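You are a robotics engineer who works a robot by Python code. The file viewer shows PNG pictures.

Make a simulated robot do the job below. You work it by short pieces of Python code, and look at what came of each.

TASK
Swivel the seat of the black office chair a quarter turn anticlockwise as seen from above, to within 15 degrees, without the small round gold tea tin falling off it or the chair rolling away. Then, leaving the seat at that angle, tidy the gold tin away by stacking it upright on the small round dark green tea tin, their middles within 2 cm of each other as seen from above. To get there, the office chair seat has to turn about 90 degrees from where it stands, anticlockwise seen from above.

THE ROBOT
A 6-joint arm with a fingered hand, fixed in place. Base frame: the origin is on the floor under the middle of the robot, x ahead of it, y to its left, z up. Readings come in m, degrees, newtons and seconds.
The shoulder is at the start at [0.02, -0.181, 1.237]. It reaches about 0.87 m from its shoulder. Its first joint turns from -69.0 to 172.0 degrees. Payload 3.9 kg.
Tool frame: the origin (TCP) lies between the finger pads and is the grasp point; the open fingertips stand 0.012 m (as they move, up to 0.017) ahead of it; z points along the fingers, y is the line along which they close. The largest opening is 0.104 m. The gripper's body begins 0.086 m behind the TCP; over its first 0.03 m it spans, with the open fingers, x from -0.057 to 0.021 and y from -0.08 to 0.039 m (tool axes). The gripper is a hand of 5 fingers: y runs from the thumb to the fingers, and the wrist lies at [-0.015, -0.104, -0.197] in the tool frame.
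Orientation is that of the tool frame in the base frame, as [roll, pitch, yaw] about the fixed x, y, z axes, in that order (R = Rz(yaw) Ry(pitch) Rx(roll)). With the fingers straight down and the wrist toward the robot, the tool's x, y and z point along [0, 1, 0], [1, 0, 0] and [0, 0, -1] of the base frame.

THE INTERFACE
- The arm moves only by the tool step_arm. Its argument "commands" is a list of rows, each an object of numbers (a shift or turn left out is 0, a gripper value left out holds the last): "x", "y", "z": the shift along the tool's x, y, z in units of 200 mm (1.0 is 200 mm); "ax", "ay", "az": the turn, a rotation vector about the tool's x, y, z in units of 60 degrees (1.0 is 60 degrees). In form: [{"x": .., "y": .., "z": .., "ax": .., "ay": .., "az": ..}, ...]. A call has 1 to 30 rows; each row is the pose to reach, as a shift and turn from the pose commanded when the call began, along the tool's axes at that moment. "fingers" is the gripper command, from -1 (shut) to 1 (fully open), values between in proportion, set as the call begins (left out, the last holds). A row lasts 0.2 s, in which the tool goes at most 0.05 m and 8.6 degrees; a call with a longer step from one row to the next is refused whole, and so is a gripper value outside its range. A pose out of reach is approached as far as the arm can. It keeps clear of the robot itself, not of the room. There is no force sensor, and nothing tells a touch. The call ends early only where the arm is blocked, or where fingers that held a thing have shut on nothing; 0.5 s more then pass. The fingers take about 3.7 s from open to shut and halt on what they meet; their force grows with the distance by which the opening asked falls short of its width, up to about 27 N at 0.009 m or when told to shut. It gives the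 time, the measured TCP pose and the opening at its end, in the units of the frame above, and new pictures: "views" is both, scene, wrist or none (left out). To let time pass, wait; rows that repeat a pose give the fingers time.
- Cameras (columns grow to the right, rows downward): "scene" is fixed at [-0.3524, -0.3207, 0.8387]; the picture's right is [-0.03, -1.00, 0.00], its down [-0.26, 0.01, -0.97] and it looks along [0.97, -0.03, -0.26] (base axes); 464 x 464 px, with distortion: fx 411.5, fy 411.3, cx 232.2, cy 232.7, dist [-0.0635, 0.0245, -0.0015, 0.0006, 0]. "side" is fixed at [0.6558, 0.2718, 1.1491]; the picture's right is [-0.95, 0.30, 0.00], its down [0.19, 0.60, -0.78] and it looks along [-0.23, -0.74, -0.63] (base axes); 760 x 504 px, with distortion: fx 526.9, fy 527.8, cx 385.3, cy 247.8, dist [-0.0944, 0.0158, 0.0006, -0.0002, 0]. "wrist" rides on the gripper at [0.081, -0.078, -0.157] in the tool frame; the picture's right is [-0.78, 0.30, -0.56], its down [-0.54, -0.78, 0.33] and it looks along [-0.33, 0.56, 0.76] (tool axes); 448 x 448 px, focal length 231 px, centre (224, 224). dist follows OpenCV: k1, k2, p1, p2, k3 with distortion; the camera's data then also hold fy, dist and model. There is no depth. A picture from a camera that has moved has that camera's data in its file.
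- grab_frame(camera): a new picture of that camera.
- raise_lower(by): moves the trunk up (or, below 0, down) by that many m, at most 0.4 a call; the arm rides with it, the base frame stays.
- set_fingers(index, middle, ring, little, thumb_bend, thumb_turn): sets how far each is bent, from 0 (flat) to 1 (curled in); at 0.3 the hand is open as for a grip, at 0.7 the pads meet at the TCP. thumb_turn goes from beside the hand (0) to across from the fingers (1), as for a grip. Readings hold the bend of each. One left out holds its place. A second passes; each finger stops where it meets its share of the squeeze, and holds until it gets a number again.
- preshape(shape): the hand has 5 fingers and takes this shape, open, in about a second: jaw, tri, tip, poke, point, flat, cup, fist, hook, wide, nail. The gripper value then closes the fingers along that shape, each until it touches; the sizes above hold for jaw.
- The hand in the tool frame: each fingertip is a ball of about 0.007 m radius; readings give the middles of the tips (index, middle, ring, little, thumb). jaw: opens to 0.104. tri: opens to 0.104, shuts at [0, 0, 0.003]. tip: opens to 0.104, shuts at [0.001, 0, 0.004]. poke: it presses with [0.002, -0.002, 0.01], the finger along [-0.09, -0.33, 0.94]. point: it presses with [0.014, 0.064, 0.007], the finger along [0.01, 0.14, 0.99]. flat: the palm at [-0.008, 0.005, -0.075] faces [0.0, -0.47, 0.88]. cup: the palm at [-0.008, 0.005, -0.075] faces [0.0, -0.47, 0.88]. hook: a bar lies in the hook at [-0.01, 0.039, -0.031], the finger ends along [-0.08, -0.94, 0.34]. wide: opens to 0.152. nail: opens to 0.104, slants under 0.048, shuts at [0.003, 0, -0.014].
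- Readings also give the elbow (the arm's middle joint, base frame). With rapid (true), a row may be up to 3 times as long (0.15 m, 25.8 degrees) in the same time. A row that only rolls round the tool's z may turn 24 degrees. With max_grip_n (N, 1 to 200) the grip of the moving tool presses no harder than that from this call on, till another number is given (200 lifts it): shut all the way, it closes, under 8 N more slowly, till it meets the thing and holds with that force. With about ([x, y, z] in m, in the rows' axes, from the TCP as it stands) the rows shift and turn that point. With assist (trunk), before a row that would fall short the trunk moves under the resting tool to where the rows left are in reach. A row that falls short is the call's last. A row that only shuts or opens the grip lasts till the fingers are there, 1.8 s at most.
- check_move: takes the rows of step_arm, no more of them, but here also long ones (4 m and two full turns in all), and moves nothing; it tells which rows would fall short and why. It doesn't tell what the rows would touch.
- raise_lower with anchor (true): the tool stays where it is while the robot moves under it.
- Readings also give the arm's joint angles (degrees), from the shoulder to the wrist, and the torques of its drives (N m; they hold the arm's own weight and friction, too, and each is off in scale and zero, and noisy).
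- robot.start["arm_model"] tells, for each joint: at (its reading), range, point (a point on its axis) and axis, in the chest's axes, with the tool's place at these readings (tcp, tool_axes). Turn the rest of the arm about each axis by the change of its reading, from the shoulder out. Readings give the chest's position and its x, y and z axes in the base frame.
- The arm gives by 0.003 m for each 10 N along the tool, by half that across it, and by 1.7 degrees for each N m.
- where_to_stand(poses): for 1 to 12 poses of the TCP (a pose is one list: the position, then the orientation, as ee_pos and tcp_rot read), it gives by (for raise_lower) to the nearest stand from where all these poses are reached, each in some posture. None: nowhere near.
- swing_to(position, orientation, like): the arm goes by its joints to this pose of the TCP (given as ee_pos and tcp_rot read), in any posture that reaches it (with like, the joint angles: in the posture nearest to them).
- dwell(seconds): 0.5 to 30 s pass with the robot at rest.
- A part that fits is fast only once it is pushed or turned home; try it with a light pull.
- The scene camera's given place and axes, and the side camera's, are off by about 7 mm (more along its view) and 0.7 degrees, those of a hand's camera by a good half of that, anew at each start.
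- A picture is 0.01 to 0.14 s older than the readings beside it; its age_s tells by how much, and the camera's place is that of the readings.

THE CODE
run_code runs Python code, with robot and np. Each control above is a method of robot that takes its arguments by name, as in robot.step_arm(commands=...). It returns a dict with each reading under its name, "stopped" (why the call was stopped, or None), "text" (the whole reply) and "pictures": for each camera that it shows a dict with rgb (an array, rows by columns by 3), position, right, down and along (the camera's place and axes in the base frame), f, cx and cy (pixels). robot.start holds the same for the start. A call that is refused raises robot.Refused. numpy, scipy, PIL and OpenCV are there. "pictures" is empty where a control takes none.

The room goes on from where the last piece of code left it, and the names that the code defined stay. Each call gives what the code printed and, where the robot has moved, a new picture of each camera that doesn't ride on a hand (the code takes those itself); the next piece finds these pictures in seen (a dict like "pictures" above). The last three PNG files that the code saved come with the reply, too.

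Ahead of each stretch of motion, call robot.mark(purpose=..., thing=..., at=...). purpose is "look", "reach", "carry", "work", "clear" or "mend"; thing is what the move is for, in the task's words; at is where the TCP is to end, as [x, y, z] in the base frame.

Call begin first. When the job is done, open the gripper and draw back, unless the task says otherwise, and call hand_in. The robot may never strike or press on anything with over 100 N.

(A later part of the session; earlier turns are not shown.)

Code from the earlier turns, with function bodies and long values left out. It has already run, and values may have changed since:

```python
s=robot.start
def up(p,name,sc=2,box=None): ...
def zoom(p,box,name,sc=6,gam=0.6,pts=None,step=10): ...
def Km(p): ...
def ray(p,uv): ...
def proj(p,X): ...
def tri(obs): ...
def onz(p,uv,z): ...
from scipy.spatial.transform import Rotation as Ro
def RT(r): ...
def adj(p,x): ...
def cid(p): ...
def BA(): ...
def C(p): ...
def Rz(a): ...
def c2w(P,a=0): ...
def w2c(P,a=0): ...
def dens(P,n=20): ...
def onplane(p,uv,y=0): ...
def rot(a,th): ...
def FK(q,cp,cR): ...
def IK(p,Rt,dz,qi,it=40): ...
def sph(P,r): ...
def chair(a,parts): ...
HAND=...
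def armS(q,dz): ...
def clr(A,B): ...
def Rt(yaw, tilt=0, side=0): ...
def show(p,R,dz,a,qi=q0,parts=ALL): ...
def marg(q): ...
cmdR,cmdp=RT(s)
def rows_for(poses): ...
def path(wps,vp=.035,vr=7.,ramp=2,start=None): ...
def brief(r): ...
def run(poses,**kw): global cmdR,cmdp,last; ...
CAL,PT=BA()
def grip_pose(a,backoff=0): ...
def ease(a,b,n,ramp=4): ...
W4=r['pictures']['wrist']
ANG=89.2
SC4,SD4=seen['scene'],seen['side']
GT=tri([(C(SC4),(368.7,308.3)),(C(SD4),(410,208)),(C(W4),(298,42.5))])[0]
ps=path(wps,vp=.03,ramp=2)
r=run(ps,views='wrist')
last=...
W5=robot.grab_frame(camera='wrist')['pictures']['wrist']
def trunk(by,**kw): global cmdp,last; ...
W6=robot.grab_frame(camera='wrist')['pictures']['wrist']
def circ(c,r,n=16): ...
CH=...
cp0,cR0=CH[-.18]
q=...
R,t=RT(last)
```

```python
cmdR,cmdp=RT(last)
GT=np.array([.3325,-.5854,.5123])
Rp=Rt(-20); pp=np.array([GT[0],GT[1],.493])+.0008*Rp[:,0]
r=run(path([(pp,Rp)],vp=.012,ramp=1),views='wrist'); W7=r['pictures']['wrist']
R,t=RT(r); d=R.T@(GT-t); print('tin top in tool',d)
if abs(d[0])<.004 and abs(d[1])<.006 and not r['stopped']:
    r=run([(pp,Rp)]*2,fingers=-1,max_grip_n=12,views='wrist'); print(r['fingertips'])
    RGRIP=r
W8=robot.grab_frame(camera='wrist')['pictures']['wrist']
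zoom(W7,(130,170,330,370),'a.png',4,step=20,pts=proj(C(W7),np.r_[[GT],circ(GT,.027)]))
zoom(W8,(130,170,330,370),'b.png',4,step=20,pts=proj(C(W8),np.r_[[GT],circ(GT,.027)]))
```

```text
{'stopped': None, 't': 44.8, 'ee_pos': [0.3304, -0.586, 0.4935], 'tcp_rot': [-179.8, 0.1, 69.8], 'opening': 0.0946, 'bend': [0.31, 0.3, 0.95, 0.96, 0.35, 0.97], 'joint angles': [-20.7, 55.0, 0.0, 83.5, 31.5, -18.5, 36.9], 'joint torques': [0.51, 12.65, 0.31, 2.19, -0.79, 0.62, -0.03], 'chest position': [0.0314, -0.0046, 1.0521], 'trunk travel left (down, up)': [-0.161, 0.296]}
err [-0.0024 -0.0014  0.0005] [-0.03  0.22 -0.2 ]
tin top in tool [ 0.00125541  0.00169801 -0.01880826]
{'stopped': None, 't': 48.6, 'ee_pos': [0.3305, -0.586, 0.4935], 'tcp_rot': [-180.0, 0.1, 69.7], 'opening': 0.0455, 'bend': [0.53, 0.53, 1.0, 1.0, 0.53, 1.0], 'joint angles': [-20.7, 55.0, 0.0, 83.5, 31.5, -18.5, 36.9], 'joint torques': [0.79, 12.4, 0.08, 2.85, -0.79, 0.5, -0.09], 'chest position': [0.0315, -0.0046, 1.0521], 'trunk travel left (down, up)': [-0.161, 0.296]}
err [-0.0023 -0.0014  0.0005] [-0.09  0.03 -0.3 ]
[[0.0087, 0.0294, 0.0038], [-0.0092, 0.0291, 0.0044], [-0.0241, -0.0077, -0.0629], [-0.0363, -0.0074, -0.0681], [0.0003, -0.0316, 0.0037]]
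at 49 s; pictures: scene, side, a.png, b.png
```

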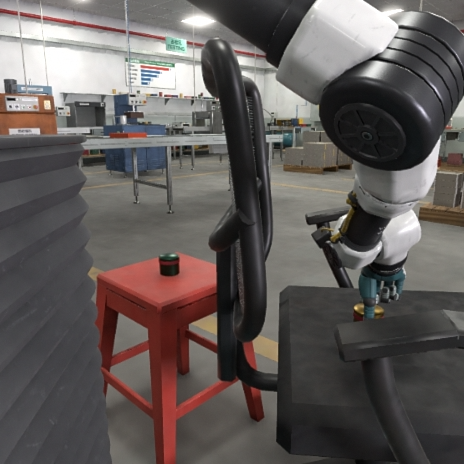

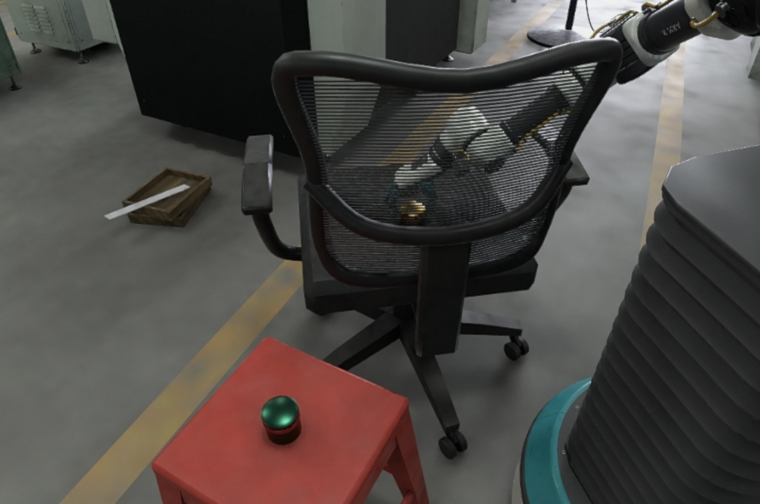

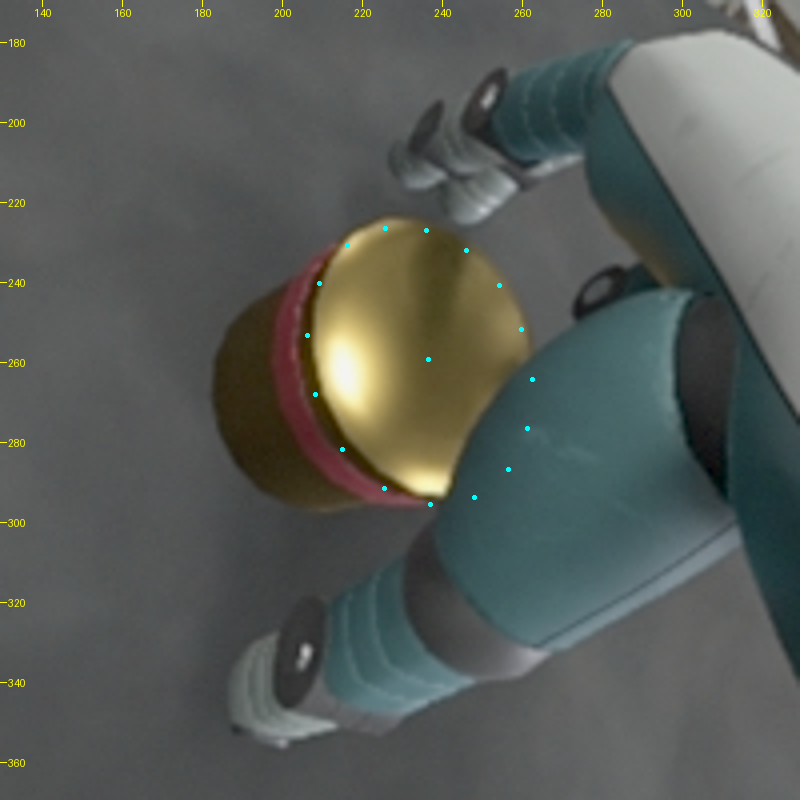

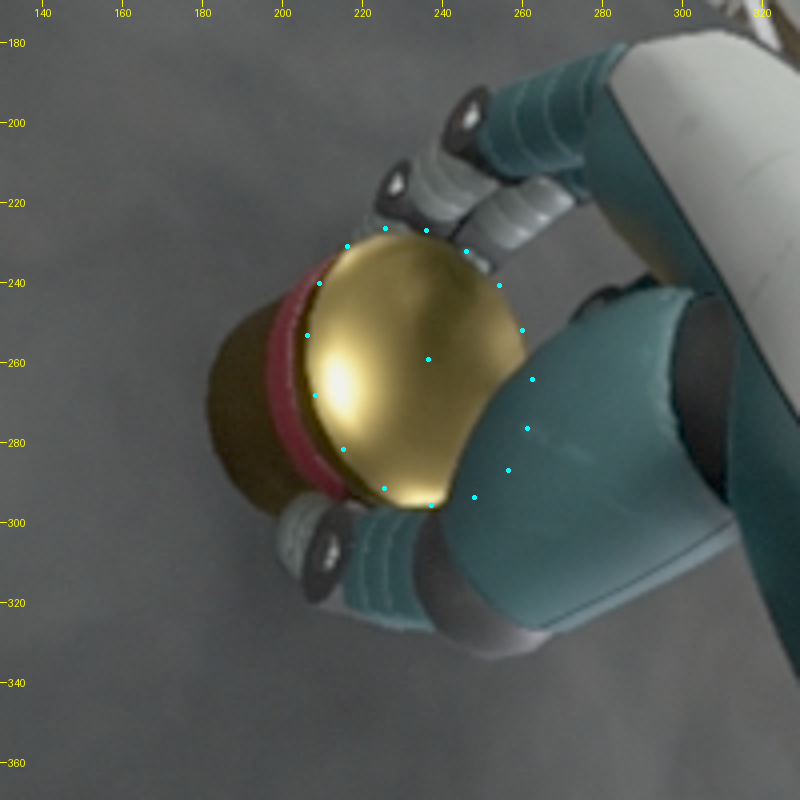

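```python
GR=PT['green top'].copy(); print(GR)
for hd in (-40,-20,0): print(hd,robot.where_to_stand(poses=[[GR[0],GR[1],.535,180,0,90+hd]])['text'])
def setch(dz):
    global cp0,cR0
    if dz in CH: cp0,cR0=CH[dz];return
    if dz>=0: cp0,cR0=CH[0][0]+[0,0,dz],CH[0][1];return
    k=dz/-.18; cp0=CH[0][0]+k*(CH[-.18][0]-CH[0][0]); cR0=Ro.from_euler('y',2.07+k*11.08,degrees=True).as_matrix()
for dz in (-.15,-.18,-.2,-.22,-.25):
    setch(dz)
    for hd in (-40,-20,0): print(dz,hd,show([GR[0],GR[1],.53],Rt(hd),0,ANG,[44,-10,0,56,-20,-60,20])[1])
setch(.11)
HAND0=HAND.copy(); HAND=np.r_[HAND0,[[0,0,.006,.036]]]
for wps in ([([.37,-.575,.93],Rt(-20)),([.47,-.48,1.03],Rt(-20)),([.58,-.32,1.04],Rt(-20)),([.668,-.177,.95],Rt(-20))],
            [([.40,-.575,.92],Rt(-20)),([.53,-.49,1.02],Rt(-20)),([.64,-.33,1.035],Rt(-20)),([.668,-.177,.93],Rt(-20))]):
    ps=path(wps,vp=.035,start=(np.array([.33,-.586,.785]),Rt(-20)));q=np.array(last['joint angles'])
    for p,R in ps: q,tx=show(p,R,0,ANG,q);print(p.round(3),tx)
    print()
```

```text
-48 -46  73] el[ 0.3  -0.13  0.85] wr[ 0.58 -0.12  0.73] upper 0.087 fore 0.109 hand 0.154
-0.15 -20 e0.000 q[ 46  -8  37 -31 -41  41] el[ 0.27 -0.14  0.82] wr[ 0.57 -0.16  0.73] upper 0.079 fore 0.111 hand 0.134
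-0.15 0 e0.000 q[ 45  -5  43  -8 -40   6] el[ 0.27 -0.15  0.82] wr[ 0.57 -0.19  0.73] upper 0.071 fore 0.085 hand 0.103
-0.18 -40 e0.000 q[ 48 -11  42 -43 -55  63] el[ 0.28 -0.12  0.79] wr[ 0.58 -0.12  0.73] upper 0.081 fore 0.136 hand 0.154
-0.18 -20 e0.000 q[ 44  -9  51 -28 -50  34] el[ 0.26 -0.13  0.78] wr[ 0.57 -0.16  0.73] upper 0.076 fore 0.115 hand 0.134
-0.18 0 e0.000 q[ 43  -6  57  -7 -50   4] el[ 0.26 -0.15  0.77] wr[ 0.57 -0.19  0.73] upper 0.069 fore 0.084 hand 0.103
-0.2 -40 e0.000 q[ 47 -12  50 -41 -60  58] el[ 0.28 -0.11  0.76] wr[ 0.58 -0.12  0.73] upper 0.078 fore 0.131 hand 0.154
-0.2 -20 e0.000 q[ 43 -10  58 -26 -55  31] el[ 0.26 -0.13  0.75] wr[ 0.57 -0.16  0.73] upper 0.075 fore 0.112 hand 0.134
-0.2 0 e0.000 q[ 43  -6  63  -7 -55   3] el[ 0.26 -0.15  0.75] wr[ 0.57 -0.19  0.73] upper 0.068 fore 0.083 hand 0.103
-0.22 -40 e0.000 q[ 46 -13  56 -40 -64  55] el[ 0.27 -0.11  0.74] wr[ 0.58 -0.12  0.73] upper 0.075 fore 0.125 hand 0.154
-0.22 -20 e0.000 q[ 43 -10  65 -26 -59  29] el[ 0.26 -0.12  0.73] wr[ 0.57 -0.16  0.73] upper 0.072 fore 0.105 hand 0.134
-0.22 0 e0.000 q[ 43  -6  69  -7 -59   3] el[ 0.26 -0.15  0.72] wr[ 0.57 -0.19  0.73] upper 0.067 fore 0.081 hand 0.103
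-0.25 -40 e0.000 q[ 47 -14  65 -39 -69  50] el[ 0.27 -0.1   0.7 ] wr[ 0.58 -0.12  0.73] upper 0.070 fore 0.121 hand 0.154
-0.25 -20 e0.000 q[ 44 -11  73 -25 -65  26] el[ 0.26 -0.12  0.69] wr[ 0.57 -0.16  0.73] upper 0.069 fore 0.101 hand 0.134
-0.25 0 e0.000 q[ 43  -7  77  -7 -66   2] el[ 0.26 -0.14  0.69] wr[ 0.57 -0.19  0.73] upper 0.066 fore 0.076 hand 0.103
[ 0.332 -0.586  0.796] e0.000 q[-17  50  78  41 -28  19] el[-0.02 -0.43  1.13] wr[ 0.23 -0.56  0.99] upper 0.226 fore 0.165 hand 0.139
[ 0.336 -0.587  0.818] e0.000 q[-19  53  82  40 -28  24] el[-0.03 -0.45  1.15] wr[ 0.23 -0.57  1.02] upper 0.247 fore 0.181 hand 0.146
[ 0.343 -0.587  0.852] e0.000 q[-24  60  87  39 -28  33] el[-0.03 -0.47  1.18] wr[ 0.24 -0.57  1.05] upper 0.279 fore 0.207 hand 0.160
[ 0.352 -0.585  0.885] e0.000 q[-30  68  91  38 -26  45] el[-0.02 -0.49  1.23] wr[ 0.25 -0.56  1.08] upper 0.312 fore 0.231 hand 0.177
[ 0.363 -0.579  0.916] e0.001 q[-45  84  92  22 -16  78] el[ 0.02 -0.51  1.3 ] wr[ 0.26 -0.56  1.11] upper 0.352 fore 0.245 hand 0.194
[ 0.378 -0.569  0.945] e0.051 q[-35  81 100  45 -28  52] el[ 0.01 -0.51  1.28] wr[ 0.28 -0.54  1.13] upper 0.343 fore 0.242 hand 0.172
[ 0.397 -0.555  0.97 ] e0.051 q[-17  69 102  48 -46  39] el[ 0.01 -0.49  1.23] wr[ 0.32 -0.52  1.15] upper 0.303 fore 0.251 hand 0.148
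[ 0.416 -0.537  0.991] e0.024 q[-34  91 104  41 -30  66] el[ 0.05 -0.51  1.33] wr[ 0.32 -0.51  1.18] upper 0.361 fore 0.270 hand 0.148
[ 0.437 -0.516  1.009] e0.000 q[-29  90 106  41 -36  66] el[ 0.04 -0.51  1.33] wr[ 0.33 -0.49  1.21] upper 0.360 fore 0.282 hand 0.151
[ 0.458 -0.494  1.023] e0.000 q[-37 102 107  37 -31  82] el[ 0.09 -0.5   1.38] wr[ 0.36 -0.47  1.22] upper 0.376 fore 0.281 hand 0.133
[ 0.479 -0.469  1.035] e0.000 q[-40 111 107  34 -28  94] el[ 0.12 -0.49  1.41] wr[ 0.38 -0.45  1.23] upper 0.382 fore 0.277 hand 0.115
[ 0.499 -0.443  1.043] e0.000 q[-43 119 107  32 -26 104] el[ 0.16 -0.47  1.44] wr[ 0.4  -0.42  1.24] upper 0.386 fore 0.273 hand 0.098
[ 0.518 -0.416  1.048] e0.000 q[-46 127 106  31 -25 113] el[ 0.19 -0.44  1.46] wr[ 0.42 -0.39  1.25] upper 0.388 fore 0.268 hand 0.084
[ 0.537 -0.388  1.05 ] e0.000 q[-48 135 105  30 -23 122] el[ 0.22 -0.42  1.47] wr[ 0.43 -0.37  1.25] upper 0.388 fore 0.263 hand 0.073
[ 0.556 -0.359  1.049] e0.000 q[-51 142 103  29 -21 130] el[ 0.25 -0.39  1.48] wr[ 0.45 -0.34  1.25] upper 0.388 fore 0.258 hand 0.067
[ 0.573 -0.331  1.043] e0.013 q[-54 147 100  29 -20 137] el[ 0.27 -0.36  1.48] wr[ 0.47 -0.32  1.24] upper 0.388 fore 0.249 hand 0.061
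[ 0.591 -0.303  1.034] e0.064 q[-57 147  98  29 -19 144] el[ 0.27 -0.36  1.46] wr[ 0.47 -0.33  1.22] upper 0.388 fore 0.231 hand 0.042
[ 0.607 -0.276  1.021] e0.113 q[-60 147  95  28 -18 150] el[ 0.28 -0.36  1.45] wr[ 0.47 -0.33  1.2 ] upper 0.386 fore 0.211 hand 0.021
[ 0.623 -0.25   1.005] e0.162 q[-64 147  93  29 -19 155] el[ 0.28 -0.36  1.43] wr[ 0.47 -0.34  1.18] upper 0.384 fore 0.191 hand -0.001
[ 0.638 -0.225  0.988] e0.207 q[-66 147  90  29 -19 159] el[ 0.29 -0.36  1.42] wr[ 0.47 -0.35  1.17] upper 0.381 fore 0.178 hand -0.011
[ 0.653 -0.201  0.969] e0.246 q[-66 147  87  29 -19 164] el[ 0.29 -0.36  1.42] wr[ 0.49 -0.36  1.18] upper 0.381 fore 0.185 hand 0.012
[ 0.663 -0.185  0.956] e0.274 q[-66 147  85  28 -19 167] el[ 0.29 -0.36  1.42] wr[ 0.49 -0.36  1.18] upper 0.381 fore 0.189 hand 0.028
[ 0.668 -0.177  0.95 ] e0.289 q[-66 147  85  28 -19 168] el[ 0.29 -0.36  1.42] wr[ 0.49 -0.36  1.18] upper 0.381 fore 0.191 hand 0.036

[ 0.334 -0.586  0.796] e0.000 q[-16  49  77  41 -28  18] el[-0.02 -0.43  1.13] wr[ 0.23 -0.56  0.99] upper 0.223 fore 0.164 hand 0.139
[ 0.344 -0.586  0.817] e0.000 q[-17  52  81  41 -30  22] el[-0.02 -0.44  1.14] wr[ 0.24 -0.56  1.01] upper 0.237 fore 0.177 hand 0.146
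[ 0.358 -0.585  0.849] e0.000 q[-19  57  85  41 -32  28] el[-0.02 -0.46  1.16] wr[ 0.25 -0.56  1.05] upper 0.257 fore 0.197 hand 0.159
[ 0.374 -0.583  0.88 ] e0.000 q[-19  61  89  41 -34  32] el[-0.01 -0.47  1.18] wr[ 0.27 -0.56  1.08] upper 0.274 fore 0.217 hand 0.176
[ 0.392 -0.578  0.909] e0.000 q[-18  64  91  43 -37  34] el[-0.   -0.48  1.2 ] wr[ 0.29 -0.56  1.11] upper 0.284 fore 0.234 hand 0.191
[ 0.413 -0.57   0.935] e0.000 q[-14  64  93  43 -43  34] el[ 0.01 -0.48  1.2 ] wr[ 0.31 -0.55  1.13] upper 0.281 fore 0.243 hand 0.190
[ 0.436 -0.559  0.959] e0.000 q[ -6  62  94  43 -50  31] el[ 0.03 -0.47  1.18] wr[ 0.33 -0.54  1.16] upper 0.261 fore 0.238 hand 0.175
[ 0.461 -0.544  0.979] e0.000 q[  2  56  94  40 -59  28] el[ 0.05 -0.46  1.16] wr[ 0.36 -0.52  1.18] upper 0.227 fore 0.219 hand 0.159
[ 0.486 -0.527  0.996] e0.000 q[ 11  50  93  36 -66  24] el[ 0.08 -0.44  1.14] wr[ 0.38 -0.51  1.19] upper 0.190 fore 0.187 hand 0.141
[ 0.51  -0.508  1.01 ] e0.000 q[ 18  44  92  31 -73  21] el[ 0.11 -0.41  1.12] wr[ 0.41 -0.49  1.21] upper 0.157 fore 0.154 hand 0.123
[ 0.534 -0.486  1.022] e0.000 q[ 24  38  90  26 -77  19] el[ 0.15 -0.38  1.12] wr[ 0.43 -0.46  1.22] upper 0.134 fore 0.131 hand 0.105
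[ 0.557 -0.461  1.032] e0.000 q[ 30  32  87  20 -80  17] el[ 0.18 -0.36  1.11] wr[ 0.45 -0.44  1.23] upper 0.123 fore 0.120 hand 0.089
[ 0.579 -0.435  1.039] e0.000 q[ 34  26  85  15 -82  16] el[ 0.2  -0.33  1.11] wr[ 0.48 -0.41  1.24] upper 0.118 fore 0.115 hand 0.078
[ 0.599 -0.407  1.043] e0.000 q[ 38  21  82   9 -83  15] el[ 0.23 -0.3   1.11] wr[ 0.5  -0.39  1.24] upper 0.122 fore 0.119 hand 0.072
[ 0.617 -0.378  1.044] e0.000 q[ 41  16  79   4 -82  15] el[ 0.24 -0.27  1.12] wr[ 0.51 -0.36  1.24] upper 0.131 fore 0.128 hand 0.071
[ 0.633 -0.347  1.04 ] e0.000 q[ 43  11  76  -1 -81  15] el[ 0.25 -0.24  1.12] wr[ 0.53 -0.33  1.24] upper 0.141 fore 0.138 hand 0.074
[ 0.645 -0.316  1.03 ] e0.000 q[ 44   7  72  -5 -79  16] el[ 0.26 -0.22  1.12] wr[ 0.54 -0.29  1.23] upper 0.152 fore 0.149 hand 0.081
[ 0.654 -0.286  1.015] e0.000 q[ 44   3  69  -9 -76  18] el[ 0.26 -0.2   1.12] wr[ 0.55 -0.26  1.21] upper 0.161 fore 0.158 hand 0.089
[ 0.66  -0.257  0.996] e0.000 q[ 44  -1  66 -13 -73  20] el[ 0.26 -0.18  1.12] wr[ 0.56 -0.24  1.19] upper 0.170 fore 0.167 hand 0.101
[ 0.664 -0.23   0.975] e0.000 q[ 43  -4  62 -17 -69  23] el[ 0.26 -0.16  1.12] wr[ 0.56 -0.21  1.17] upper 0.179 fore 0.176 hand 0.116
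[ 0.666 -0.203  0.953] e0.000 q[ 43  -7  58 -20 -65  26] el[ 0.26 -0.14  1.12] wr[ 0.56 -0.18  1.15] upper 0.188 fore 0.185 hand 0.135
[ 0.667 -0.186  0.938] e0.000 q[ 43  -8  54 -23 -62  28] el[ 0.26 -0.13  1.12] wr[ 0.56 -0.16  1.13] upper 0.195 fore 0.191 hand 0.150
[ 0.668 -0.177  0.93 ] e0.000 q[ 43  -9  52 -24 -61  30] el[ 0.26 -0.13  1.12] wr[ 0.57 -0.16  1.13] upper 0.199 fore 0.193 hand 0.157
at 49 s; pictures: scene, side
```

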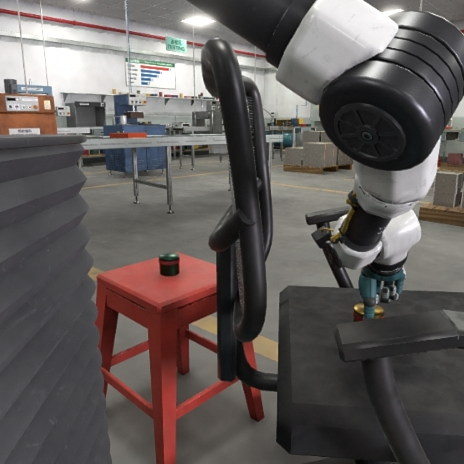

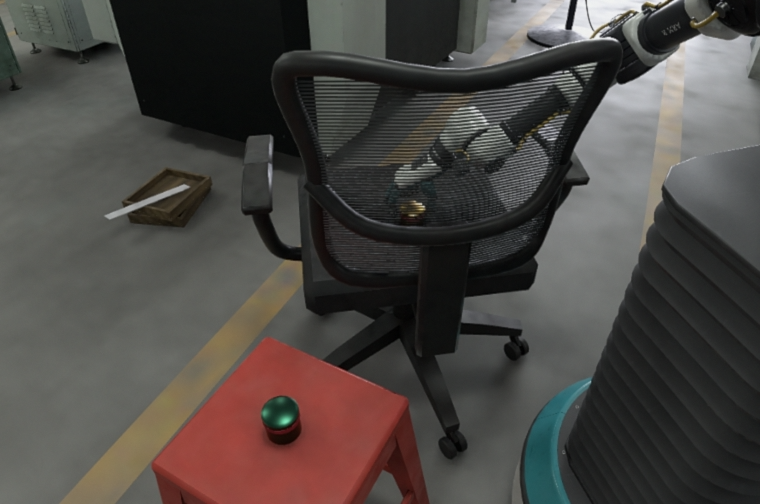

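```python
robot.mark(purpose='carry',thing='small round gold tea tin',at=[float(GR[0]),float(GR[1]),.534])
r=run(path([(cmdp+[0,0,.02],cmdR)],vp=.01,ramp=1))
if not r['stopped'] and r['opening']>.04: trunk(.29)
print(last['fingertips'],last['chest axes'])
W9=robot.grab_frame(camera='wrist')['pictures']['wrist']
zoom(W9,(130,170,330,370),'a.png',4,step=20)
```

```text
{'stopped': None, 't': 50.0, 'ee_pos': [0.33, -0.5851, 0.5125], 'tcp_rot': [-180.0, 0.1, 69.7], 'opening': 0.0452, 'bend': [0.53, 0.53, 1.0, 1.0, 0.53, 1.0], 'joint angles': [-25.8, 59.7, 0.0, 86.3, 25.6, -16.6, 48.3], 'joint torques': [0.46, 11.98, 0.43, 2.15, -0.76, 0.55, -0.01], 'chest position': [0.0315, -0.0047, 1.0521], 'trunk travel left (down, up)': [-0.161, 0.296]}
err [-0.0028 -0.0005 -0.0005] [-0.09  0.03 -0.3 ]
{'stopped': None, 't': 54.1, 'ee_pos': [0.3285, -0.586, 0.8027], 'tcp_rot': [-179.9, 0.0, 69.7], 'opening': 0.0452, 'bend': [0.53, 0.53, 1.0, 1.0, 0.53, 1.0], 'joint angles': [-18.7, 49.9, 0.0, 79.2, 39.2, -29.0, 21.4], 'joint torques': [2.45, 13.81, 0.17, 3.74, -1.09, 0.68, -0.02], 'chest position': [-0.0301, -0.0061, 1.3449], 'trunk travel left (down, up)': [-0.451, 0.006]}
moved [-0.0015 -0.0009  0.2902] err [-0.0043 -0.0014 -0.0003] [-0.0287, -0.4355, 1.1363]
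[[0.0087, 0.0294, 0.0038], [-0.0092, 0.0291, 0.0044], [-0.0243, -0.0052, -0.0649], [-0.0362, -0.0049, -0.0701], [0.0003, -0.0316, 0.0037]] [[1.0, 0.0, 0.0002], [0.0, 1.0, 0.0043], [-0.0002, -0.0043, 1.0]]
at 54 s; pictures: scene, side, a.png
```

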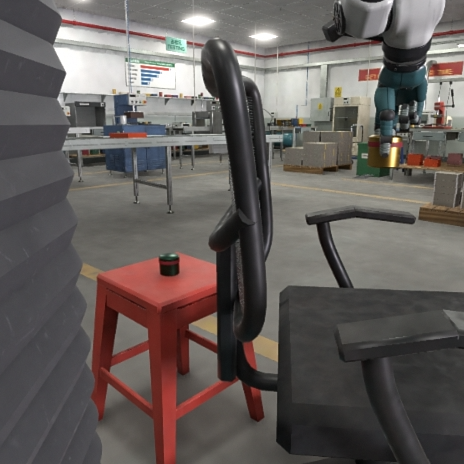

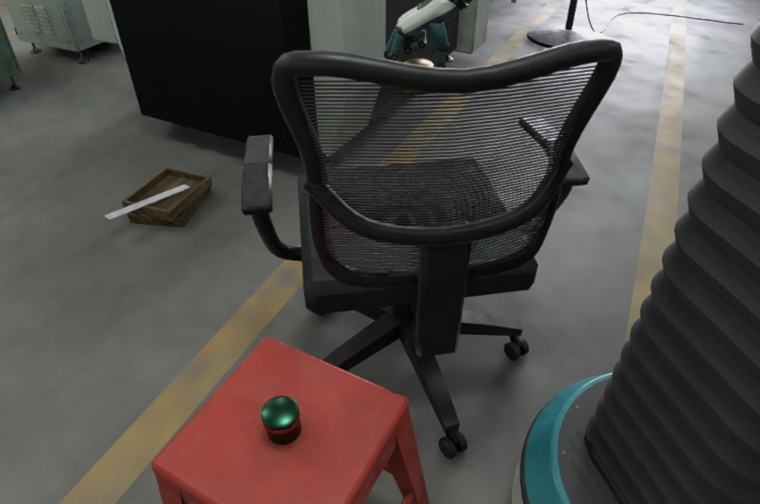

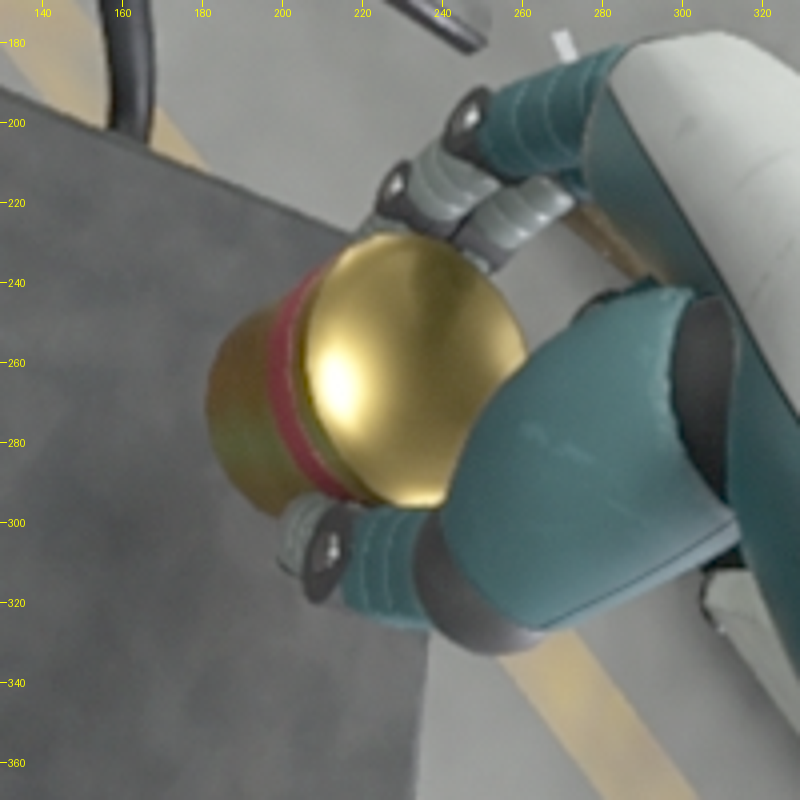

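```python
CH[.11]=(np.array(last['chest position']),np.array(last['chest axes']).T); setch(.11)
cmdR,cmdp=RT(last)
for hd in (-20,0): print(hd,robot.where_to_stand(poses=[[GR[0],GR[1],.535,180,0,90+hd]])['text'])
wps=[([.43,-.555,.90],Rt(-20)),([.545,-.47,.99],Rt(-20)),([.635,-.33,1.025],Rt(-20)),([GR[0],GR[1],.92],Rt(-20))]
ps=path(wps,vp=.035,ramp=3);q=np.array(last['joint angles'])
for p,R in ps: q,tx=show(p,R,0,ANG,q);print(p.round(3),tx)
print(robot.check_move(commands=rows_for(ps))['text'])
g=seen['scene']; R,t=RT(last)
zoom(g,(355,115,425,180),'a.png',14,pts=proj(C(g),np.r_[np.array(last['fingertips'])@R.T+t,circ(t-[0,0,.029],.025),circ(t+[0,0,.019],.026)]))
```

```text
-20 by: -0.4
0 by: -0.4
[ 0.334 -0.585  0.809] e0.000 q[-18  50  79  40 -30  21] el[-0.03 -0.44  1.14] wr[ 0.23 -0.56  1.01] upper 0.233 fore 0.171 hand 0.141
[ 0.346 -0.582  0.82 ] e0.000 q[-17  51  81  39 -32  22] el[-0.02 -0.44  1.14] wr[ 0.24 -0.56  1.02] upper 0.232 fore 0.174 hand 0.143
[ 0.364 -0.577  0.838] e0.000 q[-15  51  82  39 -35  23] el[-0.01 -0.44  1.14] wr[ 0.26 -0.56  1.04] upper 0.230 fore 0.177 hand 0.149
[ 0.388 -0.571  0.861] e0.000 q[-11  52  84  38 -40  24] el[ 0.   -0.44  1.14] wr[ 0.29 -0.55  1.06] upper 0.223 fore 0.181 hand 0.157
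[ 0.412 -0.562  0.884] e0.000 q[ -7  51  86  37 -46  23] el[ 0.02 -0.44  1.13] wr[ 0.31 -0.54  1.08] upper 0.211 fore 0.181 hand 0.158
[ 0.436 -0.552  0.906] e0.000 q[ -1  49  86  36 -51  22] el[ 0.04 -0.43  1.13] wr[ 0.33 -0.53  1.1 ] upper 0.195 fore 0.177 hand 0.159
[ 0.46  -0.539  0.926] e0.000 q[  4  46  87  34 -57  21] el[ 0.06 -0.42  1.12] wr[ 0.36 -0.52  1.12] upper 0.175 fore 0.166 hand 0.147
[ 0.484 -0.524  0.945] e0.000 q[ 10  43  86  31 -62  20] el[ 0.08 -0.41  1.11] wr[ 0.38 -0.5   1.14] upper 0.153 fore 0.150 hand 0.127
[ 0.507 -0.506  0.963] e0.000 q[ 16  39  86  27 -67  18] el[ 0.11 -0.39  1.11] wr[ 0.4  -0.49  1.16] upper 0.134 fore 0.131 hand 0.106
[ 0.529 -0.486  0.979] e0.000 q[ 21  35  85  23 -71  17] el[ 0.14 -0.37  1.1 ] wr[ 0.43 -0.46  1.18] upper 0.119 fore 0.116 hand 0.086
[ 0.55  -0.464  0.994] e0.000 q[ 26  30  83  19 -74  16] el[ 0.16 -0.35  1.1 ] wr[ 0.45 -0.44  1.19] upper 0.111 fore 0.108 hand 0.068
[ 0.57  -0.44   1.007] e0.000 q[ 30  26  82  14 -77  15] el[ 0.19 -0.33  1.1 ] wr[ 0.47 -0.42  1.2 ] upper 0.110 fore 0.107 hand 0.055
[ 0.589 -0.414  1.017] e0.000 q[ 34  21  80   9 -79  15] el[ 0.21 -0.3   1.11] wr[ 0.49 -0.39  1.21] upper 0.114 fore 0.111 hand 0.050
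[ 0.607 -0.386  1.025] e0.000 q[ 37  16  77   5 -79  15] el[ 0.23 -0.28  1.11] wr[ 0.5  -0.36  1.22] upper 0.123 fore 0.120 hand 0.051
[ 0.623 -0.356  1.028] e0.000 q[ 40  12  75   0 -79  15] el[ 0.24 -0.25  1.12] wr[ 0.52 -0.33  1.22] upper 0.135 fore 0.132 hand 0.058
[ 0.637 -0.325  1.024] e0.000 q[ 42   8  71  -4 -77  16] el[ 0.25 -0.23  1.12] wr[ 0.53 -0.3   1.22] upper 0.148 fore 0.145 hand 0.068
[ 0.648 -0.295  1.013] e0.000 q[ 42   4  68  -9 -75  18] el[ 0.26 -0.2   1.12] wr[ 0.54 -0.27  1.21] upper 0.160 fore 0.157 hand 0.080
[ 0.655 -0.266  0.997] e0.000 q[ 43   0  64 -12 -72  20] el[ 0.26 -0.18  1.12] wr[ 0.55 -0.24  1.19] upper 0.170 fore 0.167 hand 0.092
[ 0.661 -0.24   0.977] e0.000 q[ 43  -3  60 -16 -68  23] el[ 0.26 -0.17  1.12] wr[ 0.56 -0.22  1.17] upper 0.179 fore 0.176 hand 0.107
[ 0.665 -0.214  0.955] e0.000 q[ 43  -5  55 -19 -64  26] el[ 0.26 -0.15  1.12] wr[ 0.56 -0.19  1.15] upper 0.189 fore 0.186 hand 0.125
[ 0.667 -0.195  0.937] e0.000 q[ 43  -7  50 -22 -60  28] el[ 0.26 -0.14  1.13] wr[ 0.56 -0.17  1.13] upper 0.197 fore 0.191 hand 0.141
[ 0.669 -0.183  0.926] e0.000 q[ 44  -8  47 -24 -58  31] el[ 0.26 -0.14  1.13] wr[ 0.57 -0.16  1.12] upper 0.203 fore 0.193 hand 0.153
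[ 0.669 -0.177  0.92 ] e0.000 q[ 44  -9  45 -25 -57  32] el[ 0.26 -0.13  1.13] wr[ 0.57 -0.16  1.12] upper 0.206 fore 0.195 hand 0.157
every row is in reach
fingertips at the last pose, as now bent (base frame): [[0.7, -0.177, 0.917], [0.694, -0.194, 0.917], [0.656, -0.198, 0.986], [0.652, -0.209, 0.991], [0.64, -0.165, 0.918]]
at 54 s; pictures: scene, side, a.png
```

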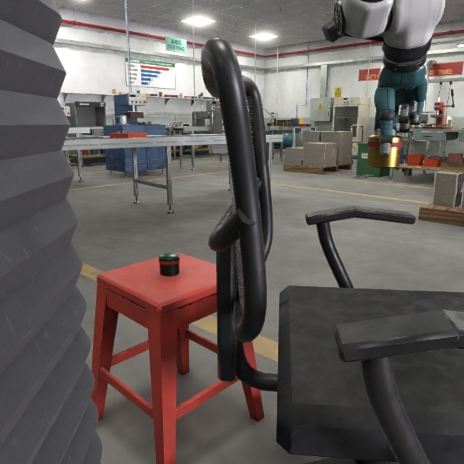

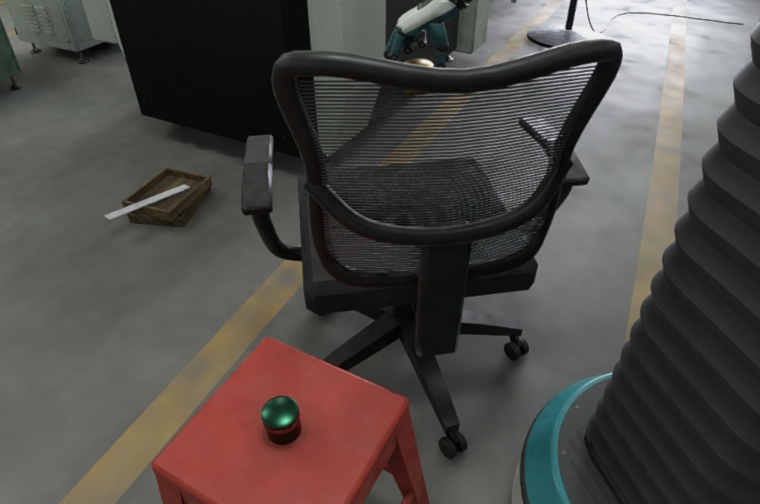

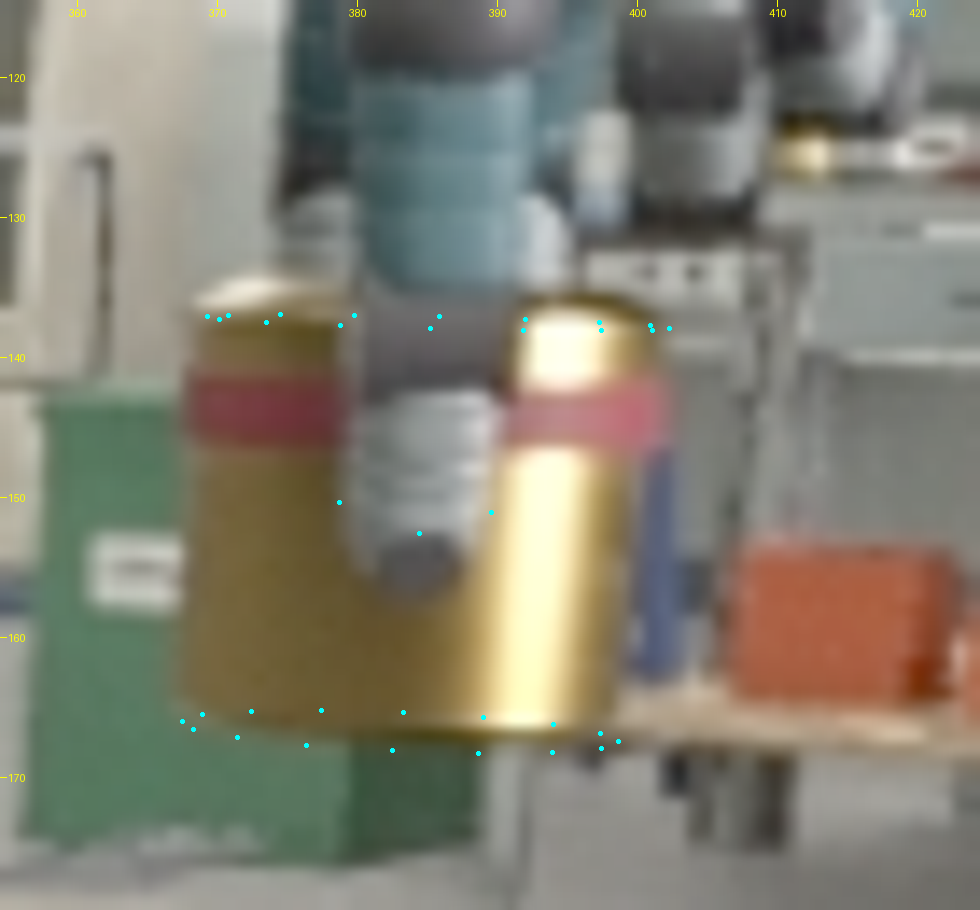

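```python
r=run(ps,views='wrist'); W10=r['pictures']['wrist']; print(r['elbow'])
zoom(W10,(0,0,448,448),'a.png',2.3,step=40,pts=proj(C(W10),np.r_[[GR],circ(GR,.027,8)]))
q=np.array(r['joint angles'])
for dz in (.11,0,-.1,-.18,-.21):
    setch(dz); q,tx=show([GR[0],GR[1],.92+dz-.11],Rt(-20),0,ANG,q);print(dz,tx)
```

```text
{'stopped': None, 't': 59.9, 'ee_pos': [0.6693, -0.1771, 0.9207], 'tcp_rot': [179.7, 0.1, 70.1], 'opening': 0.0448, 'bend': [0.53, 0.53, 1.0, 1.0, 0.53, 1.0], 'joint angles': [43.5, -8.9, 0.0, 46.0, -25.1, -56.8, 31.6], 'joint torques': [13.69, -1.24, 0.26, 6.91, -1.36, 0.69, 0.0], 'chest position': [-0.0287, -0.0021, 1.348], 'trunk travel left (down, up)': [-0.451, 0.006]}
err [-0.0001 -0.0004  0.0007] [-0.2  -0.25  0.1 ]
[0.2567, -0.1302, 1.1333]
0.11 e0.000 q[ 44  -9  45 -25 -57  32] el[ 0.26 -0.13  1.13] wr[ 0.57 -0.16  1.12] upper 0.206 fore 0.195 hand 0.157
0 e0.000 q[ 44  -9  50 -24 -59  31] el[ 0.26 -0.13  1.01] wr[ 0.57 -0.16  1.01] upper 0.128 fore 0.113 hand 0.138
-0.1 e0.000 q[ 43 -10  62 -24 -64  27] el[ 0.26 -0.12  0.88] wr[ 0.57 -0.16  0.91] upper 0.097 fore 0.084 hand 0.142
-0.18 e0.000 q[ 44 -11  71 -25 -68  25] el[ 0.26 -0.12  0.78] wr[ 0.57 -0.16  0.83] upper 0.080 fore 0.118 hand 0.150
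-0.21 e0.000 q[ 44 -11  73 -25 -69  25] el[ 0.26 -0.12  0.74] wr[ 0.57 -0.16  0.8 ] upper 0.075 fore 0.118 hand 0.142
at 60 s; pictures: scene, side, a.png
```

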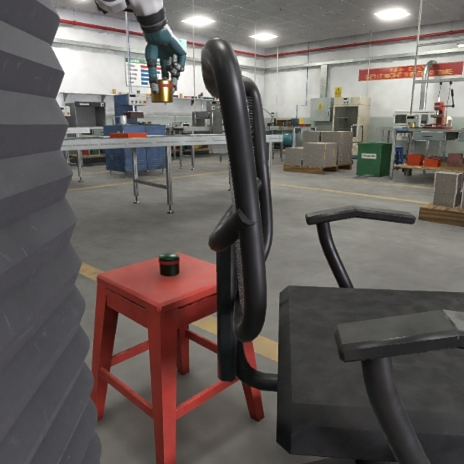

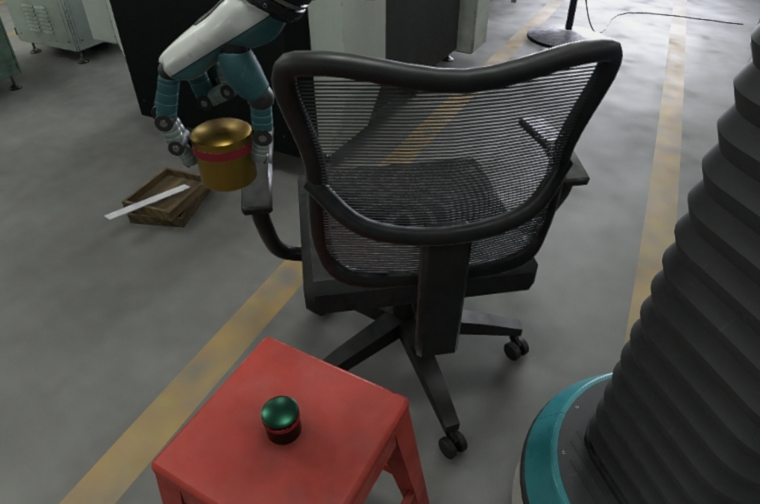

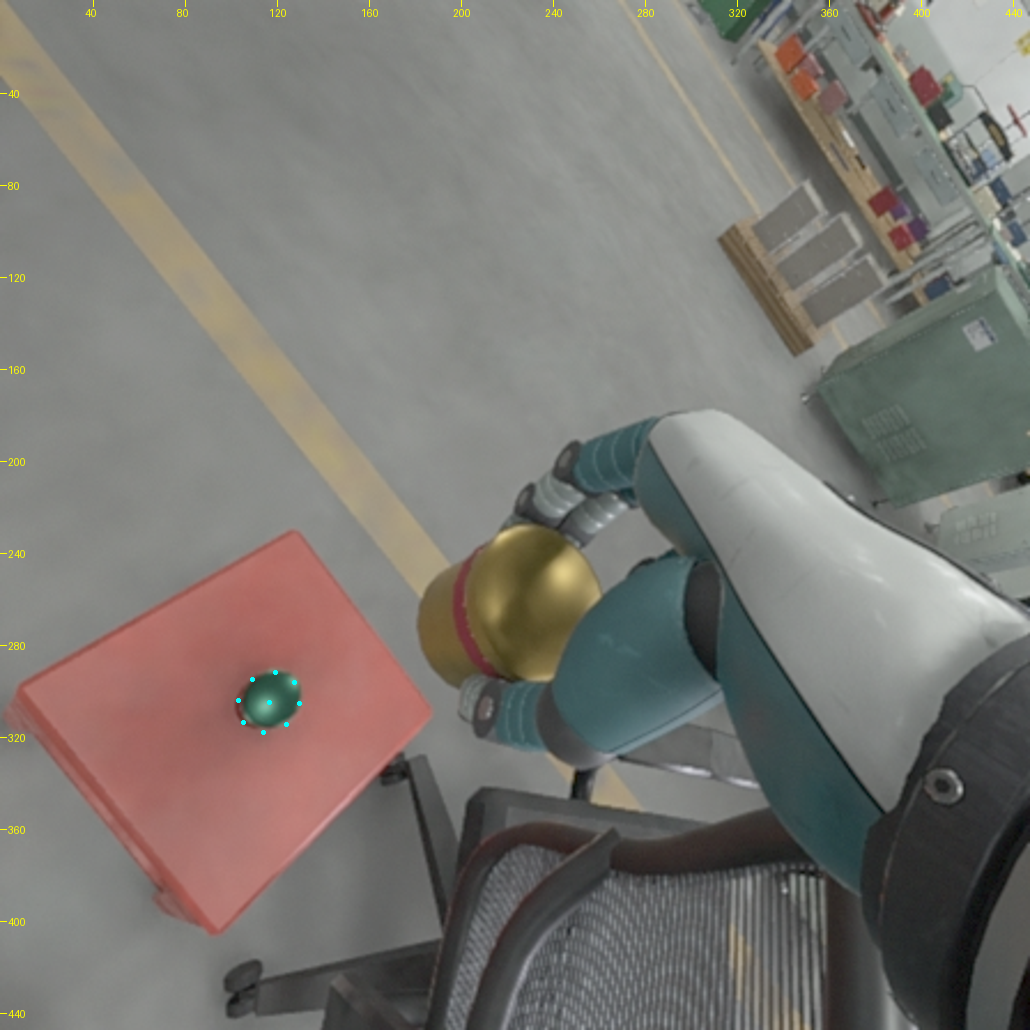

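```python
SC10,SD10,R10=seen['scene'],seen['side'],last
trunk(-.32); R11=last; print(last['chest axes'],last['fingertips'])
W11=robot.grab_frame(camera='wrist')['pictures']['wrist']; SC11=robot.grab_frame(camera='scene')['pictures']['scene']; SD11=robot.grab_frame(camera='side')['pictures']['side']
R,t=RT(last); pts=np.r_[[GR],circ(GR,.026,12),circ(t+.028*R[:,2],.025,12),circ(t-.019*R[:,2],.026,12)]
zoom(W11,(120,200,280,350),'a.png',6,step=20,pts=proj(C(W11),pts))
zoom(SC11,(135,195,205,285),'b.png',11,pts=proj(C(SC11),pts))
zoom(SD11,(220,320,340,460),'c.png',7,pts=proj(C(SD11),pts))
```

```text
{'stopped': None, 't': 64.6, 'ee_pos': [0.67, -0.1756, 0.6017], 'tcp_rot': [179.9, -0.2, 70.0], 'opening': 0.0448, 'bend': [0.53, 0.53, 1.0, 1.0, 0.53, 1.0], 'joint angles': [44.8, -11.7, 0.0, 75.5, -24.9, -70.3, 23.5], 'joint torques': [11.74, -2.72, 0.22, 6.74, -1.32, 0.58, -0.03], 'chest position': [0.0452, -0.0027, 1.0192], 'trunk travel left (down, up)': [-0.131, 0.326]}
moved [ 0.0007  0.0015 -0.319 ] err [0.0006 0.0011 0.0017] [0.2631, -0.1162, 0.739]
[[0.9614, 0.0004, -0.2751], [0.0, 1.0, 0.0015], [0.2751, -0.0015, 0.9614]] [[0.0087, 0.0294, 0.0038], [-0.0092, 0.0291, 0.0044], [-0.0251, -0.0042, -0.0665], [-0.0362, -0.0049, -0.0701], [0.0003, -0.0316, 0.0037]]
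at 65 s; pictures: scene, side, a.png, b.png, c.png
```

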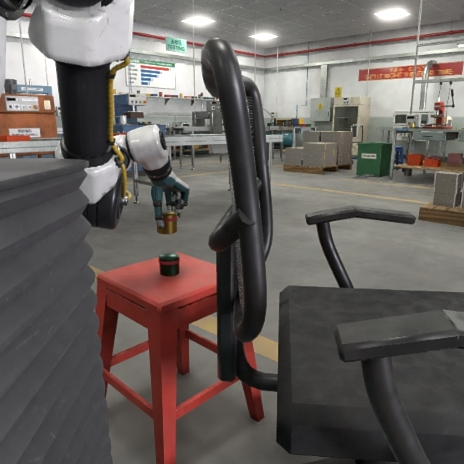

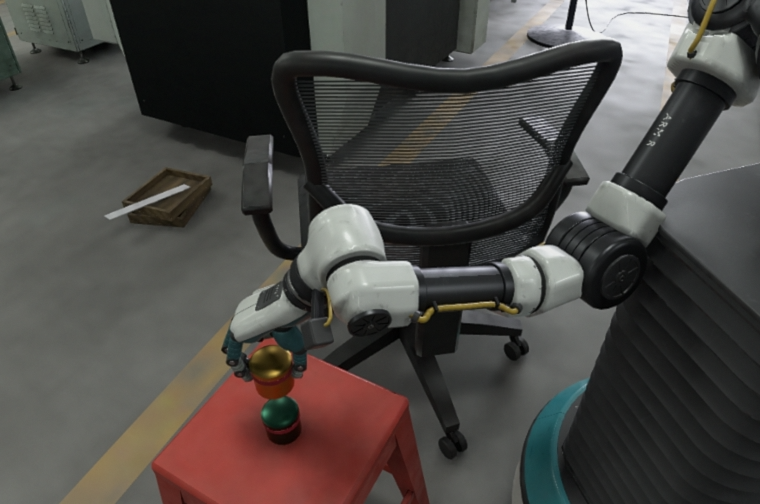

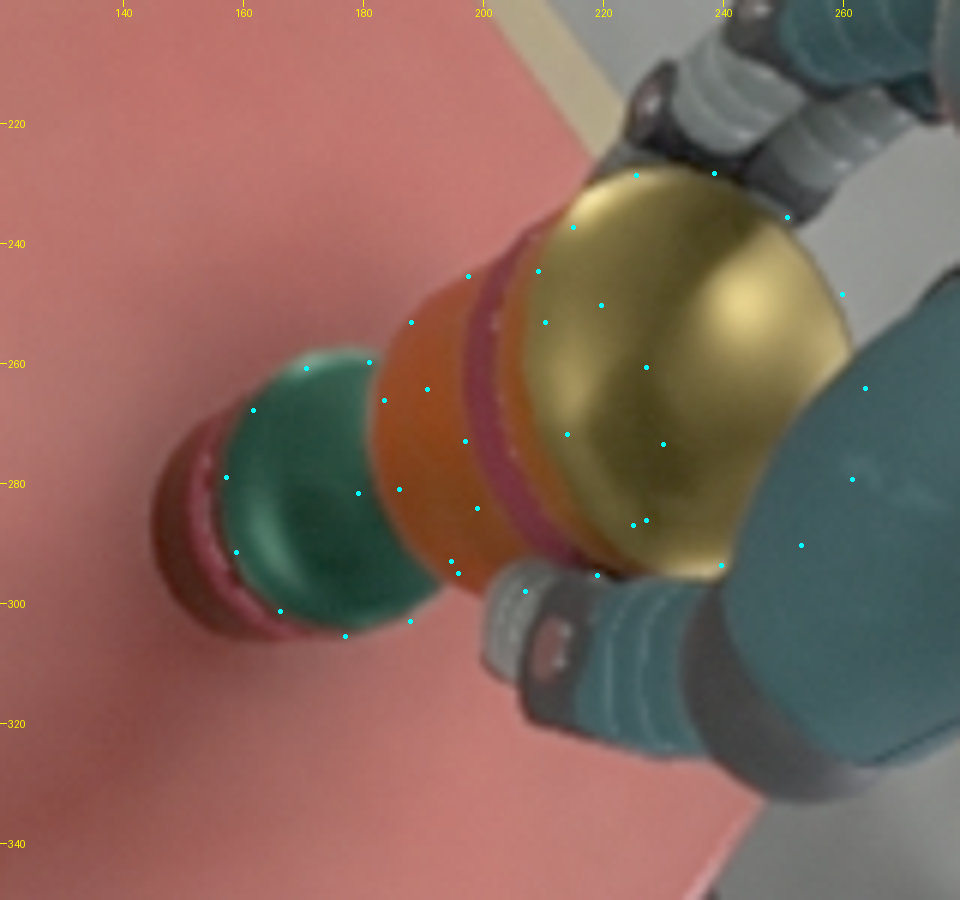

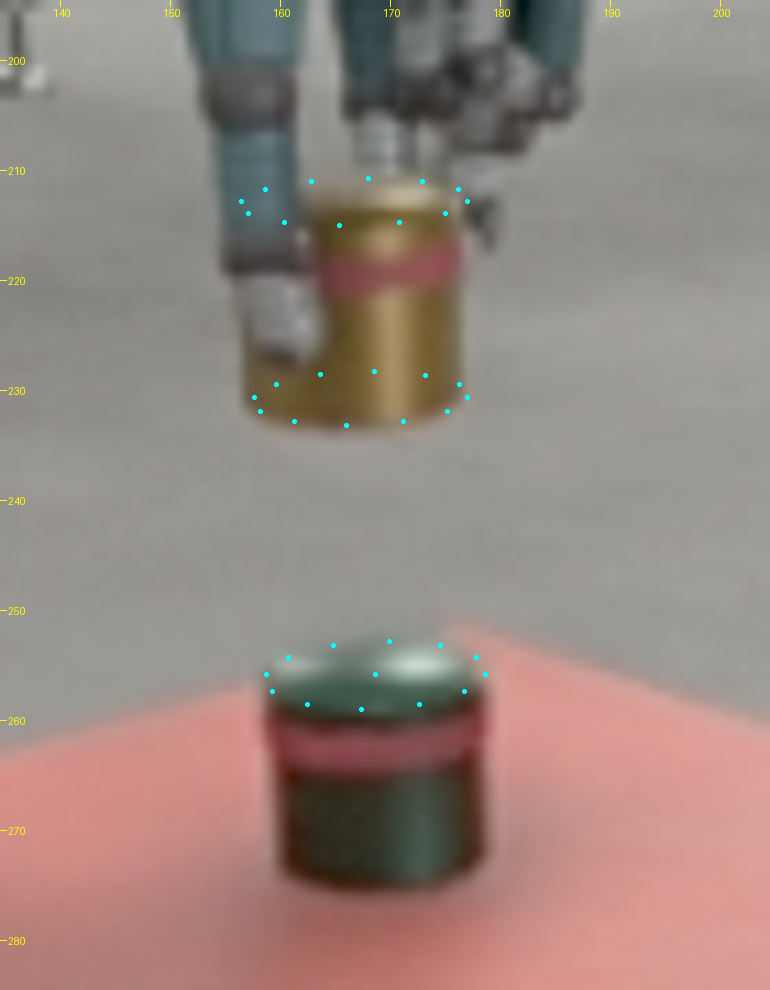

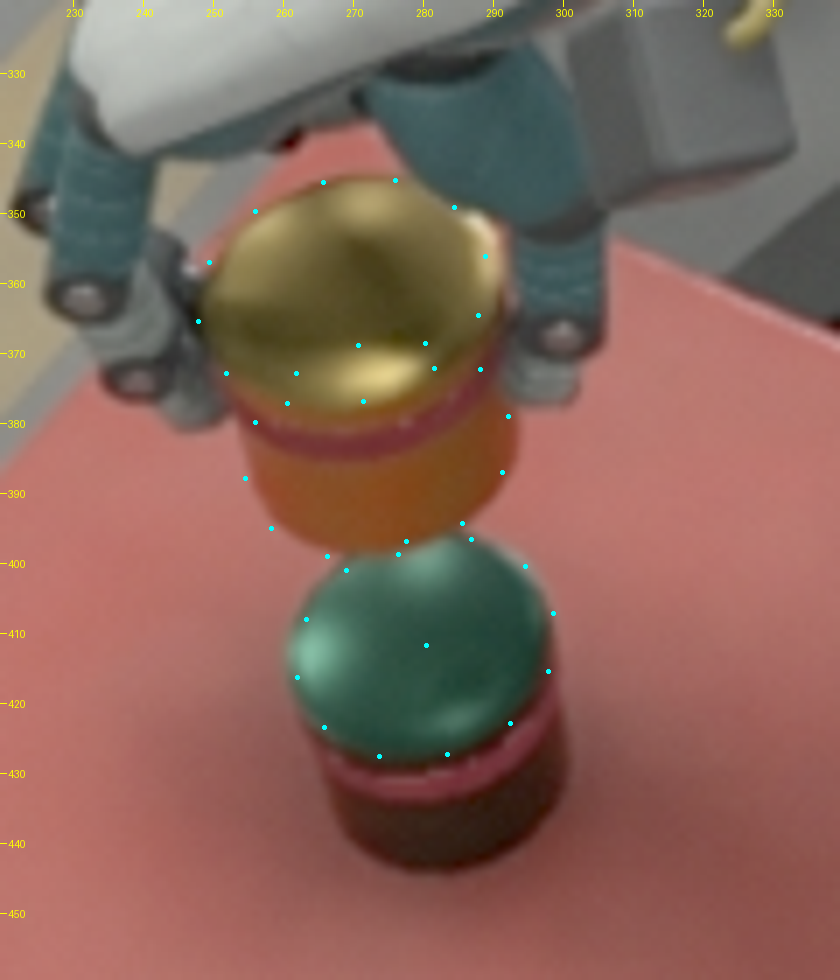

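```python
a=tri([(C(SD11),(269.5,361.2)),(C(SC11),(166.3,212.7)),(C(W11),(234.8,260.5))]);b=tri([(C(SD11),(279.5,411.5)),(C(SC11),(168.5,255.8)),(C(W11),(178.5,280))])
print(a,b,b[0]-a[0])
cmdR,cmdp=RT(last); d=b[0]-a[0]
tgt=np.array([cmdp[0]+d[0],cmdp[1]+d[1],.543]); print(tgt)
Rpl=Rt(-20)
r=run(path([(tgt,Rpl)],vp=.015,ramp=2),views='wrist'); W12=r['pictures']['wrist']
def pics():
    global SCx,SDx,Wx
    Wx=robot.grab_frame(camera='wrist')['pictures']['wrist']; SCx=robot.grab_frame(camera='scene')['pictures']['scene']; SDx=robot.grab_frame(camera='side')['pictures']['side']
    zoom(Wx,(130,190,290,350),'a.png',6,step=20);zoom(SCx,(140,220,200,285),'b.png',15);zoom(SDx,(230,350,330,460),'c.png',9)
pics()
```

```text
(array([ 0.6689, -0.1739,  0.6204]), [[0.1, 0.6], [-0.3, 0.3], [2.3, -0.3]]) (array([ 0.671 , -0.1763,  0.5059]), [[-0.1, 0.7], [0.1, -0.1], [0.5, 0.4]]) [ 0.0021 -0.0024 -0.1145]
[ 0.6721 -0.178   0.543 ]
{'stopped': None, 't': 66.1, 'ee_pos': [0.6705, -0.1783, 0.5431], 'tcp_rot': [-180.0, -0.2, 70.1], 'opening': 0.045, 'bend': [0.53, 0.53, 1.0, 1.0, 0.54, 0.99], 'joint angles': [43.5, -10.2, 0.0, 66.1, -25.4, -60.4, 27.8], 'joint torques': [10.64, -1.66, 0.11, 7.23, -1.3, 0.68, -0.04], 'chest position': [0.0455, -0.0027, 1.0191], 'trunk travel left (down, up)': [-0.131, 0.326]}
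err [-0.0016 -0.0003  0.0001] [ 0.19 -0.07  0.1 ]
at 66 s; pictures: scene, side, a.png, b.png, c.png
```

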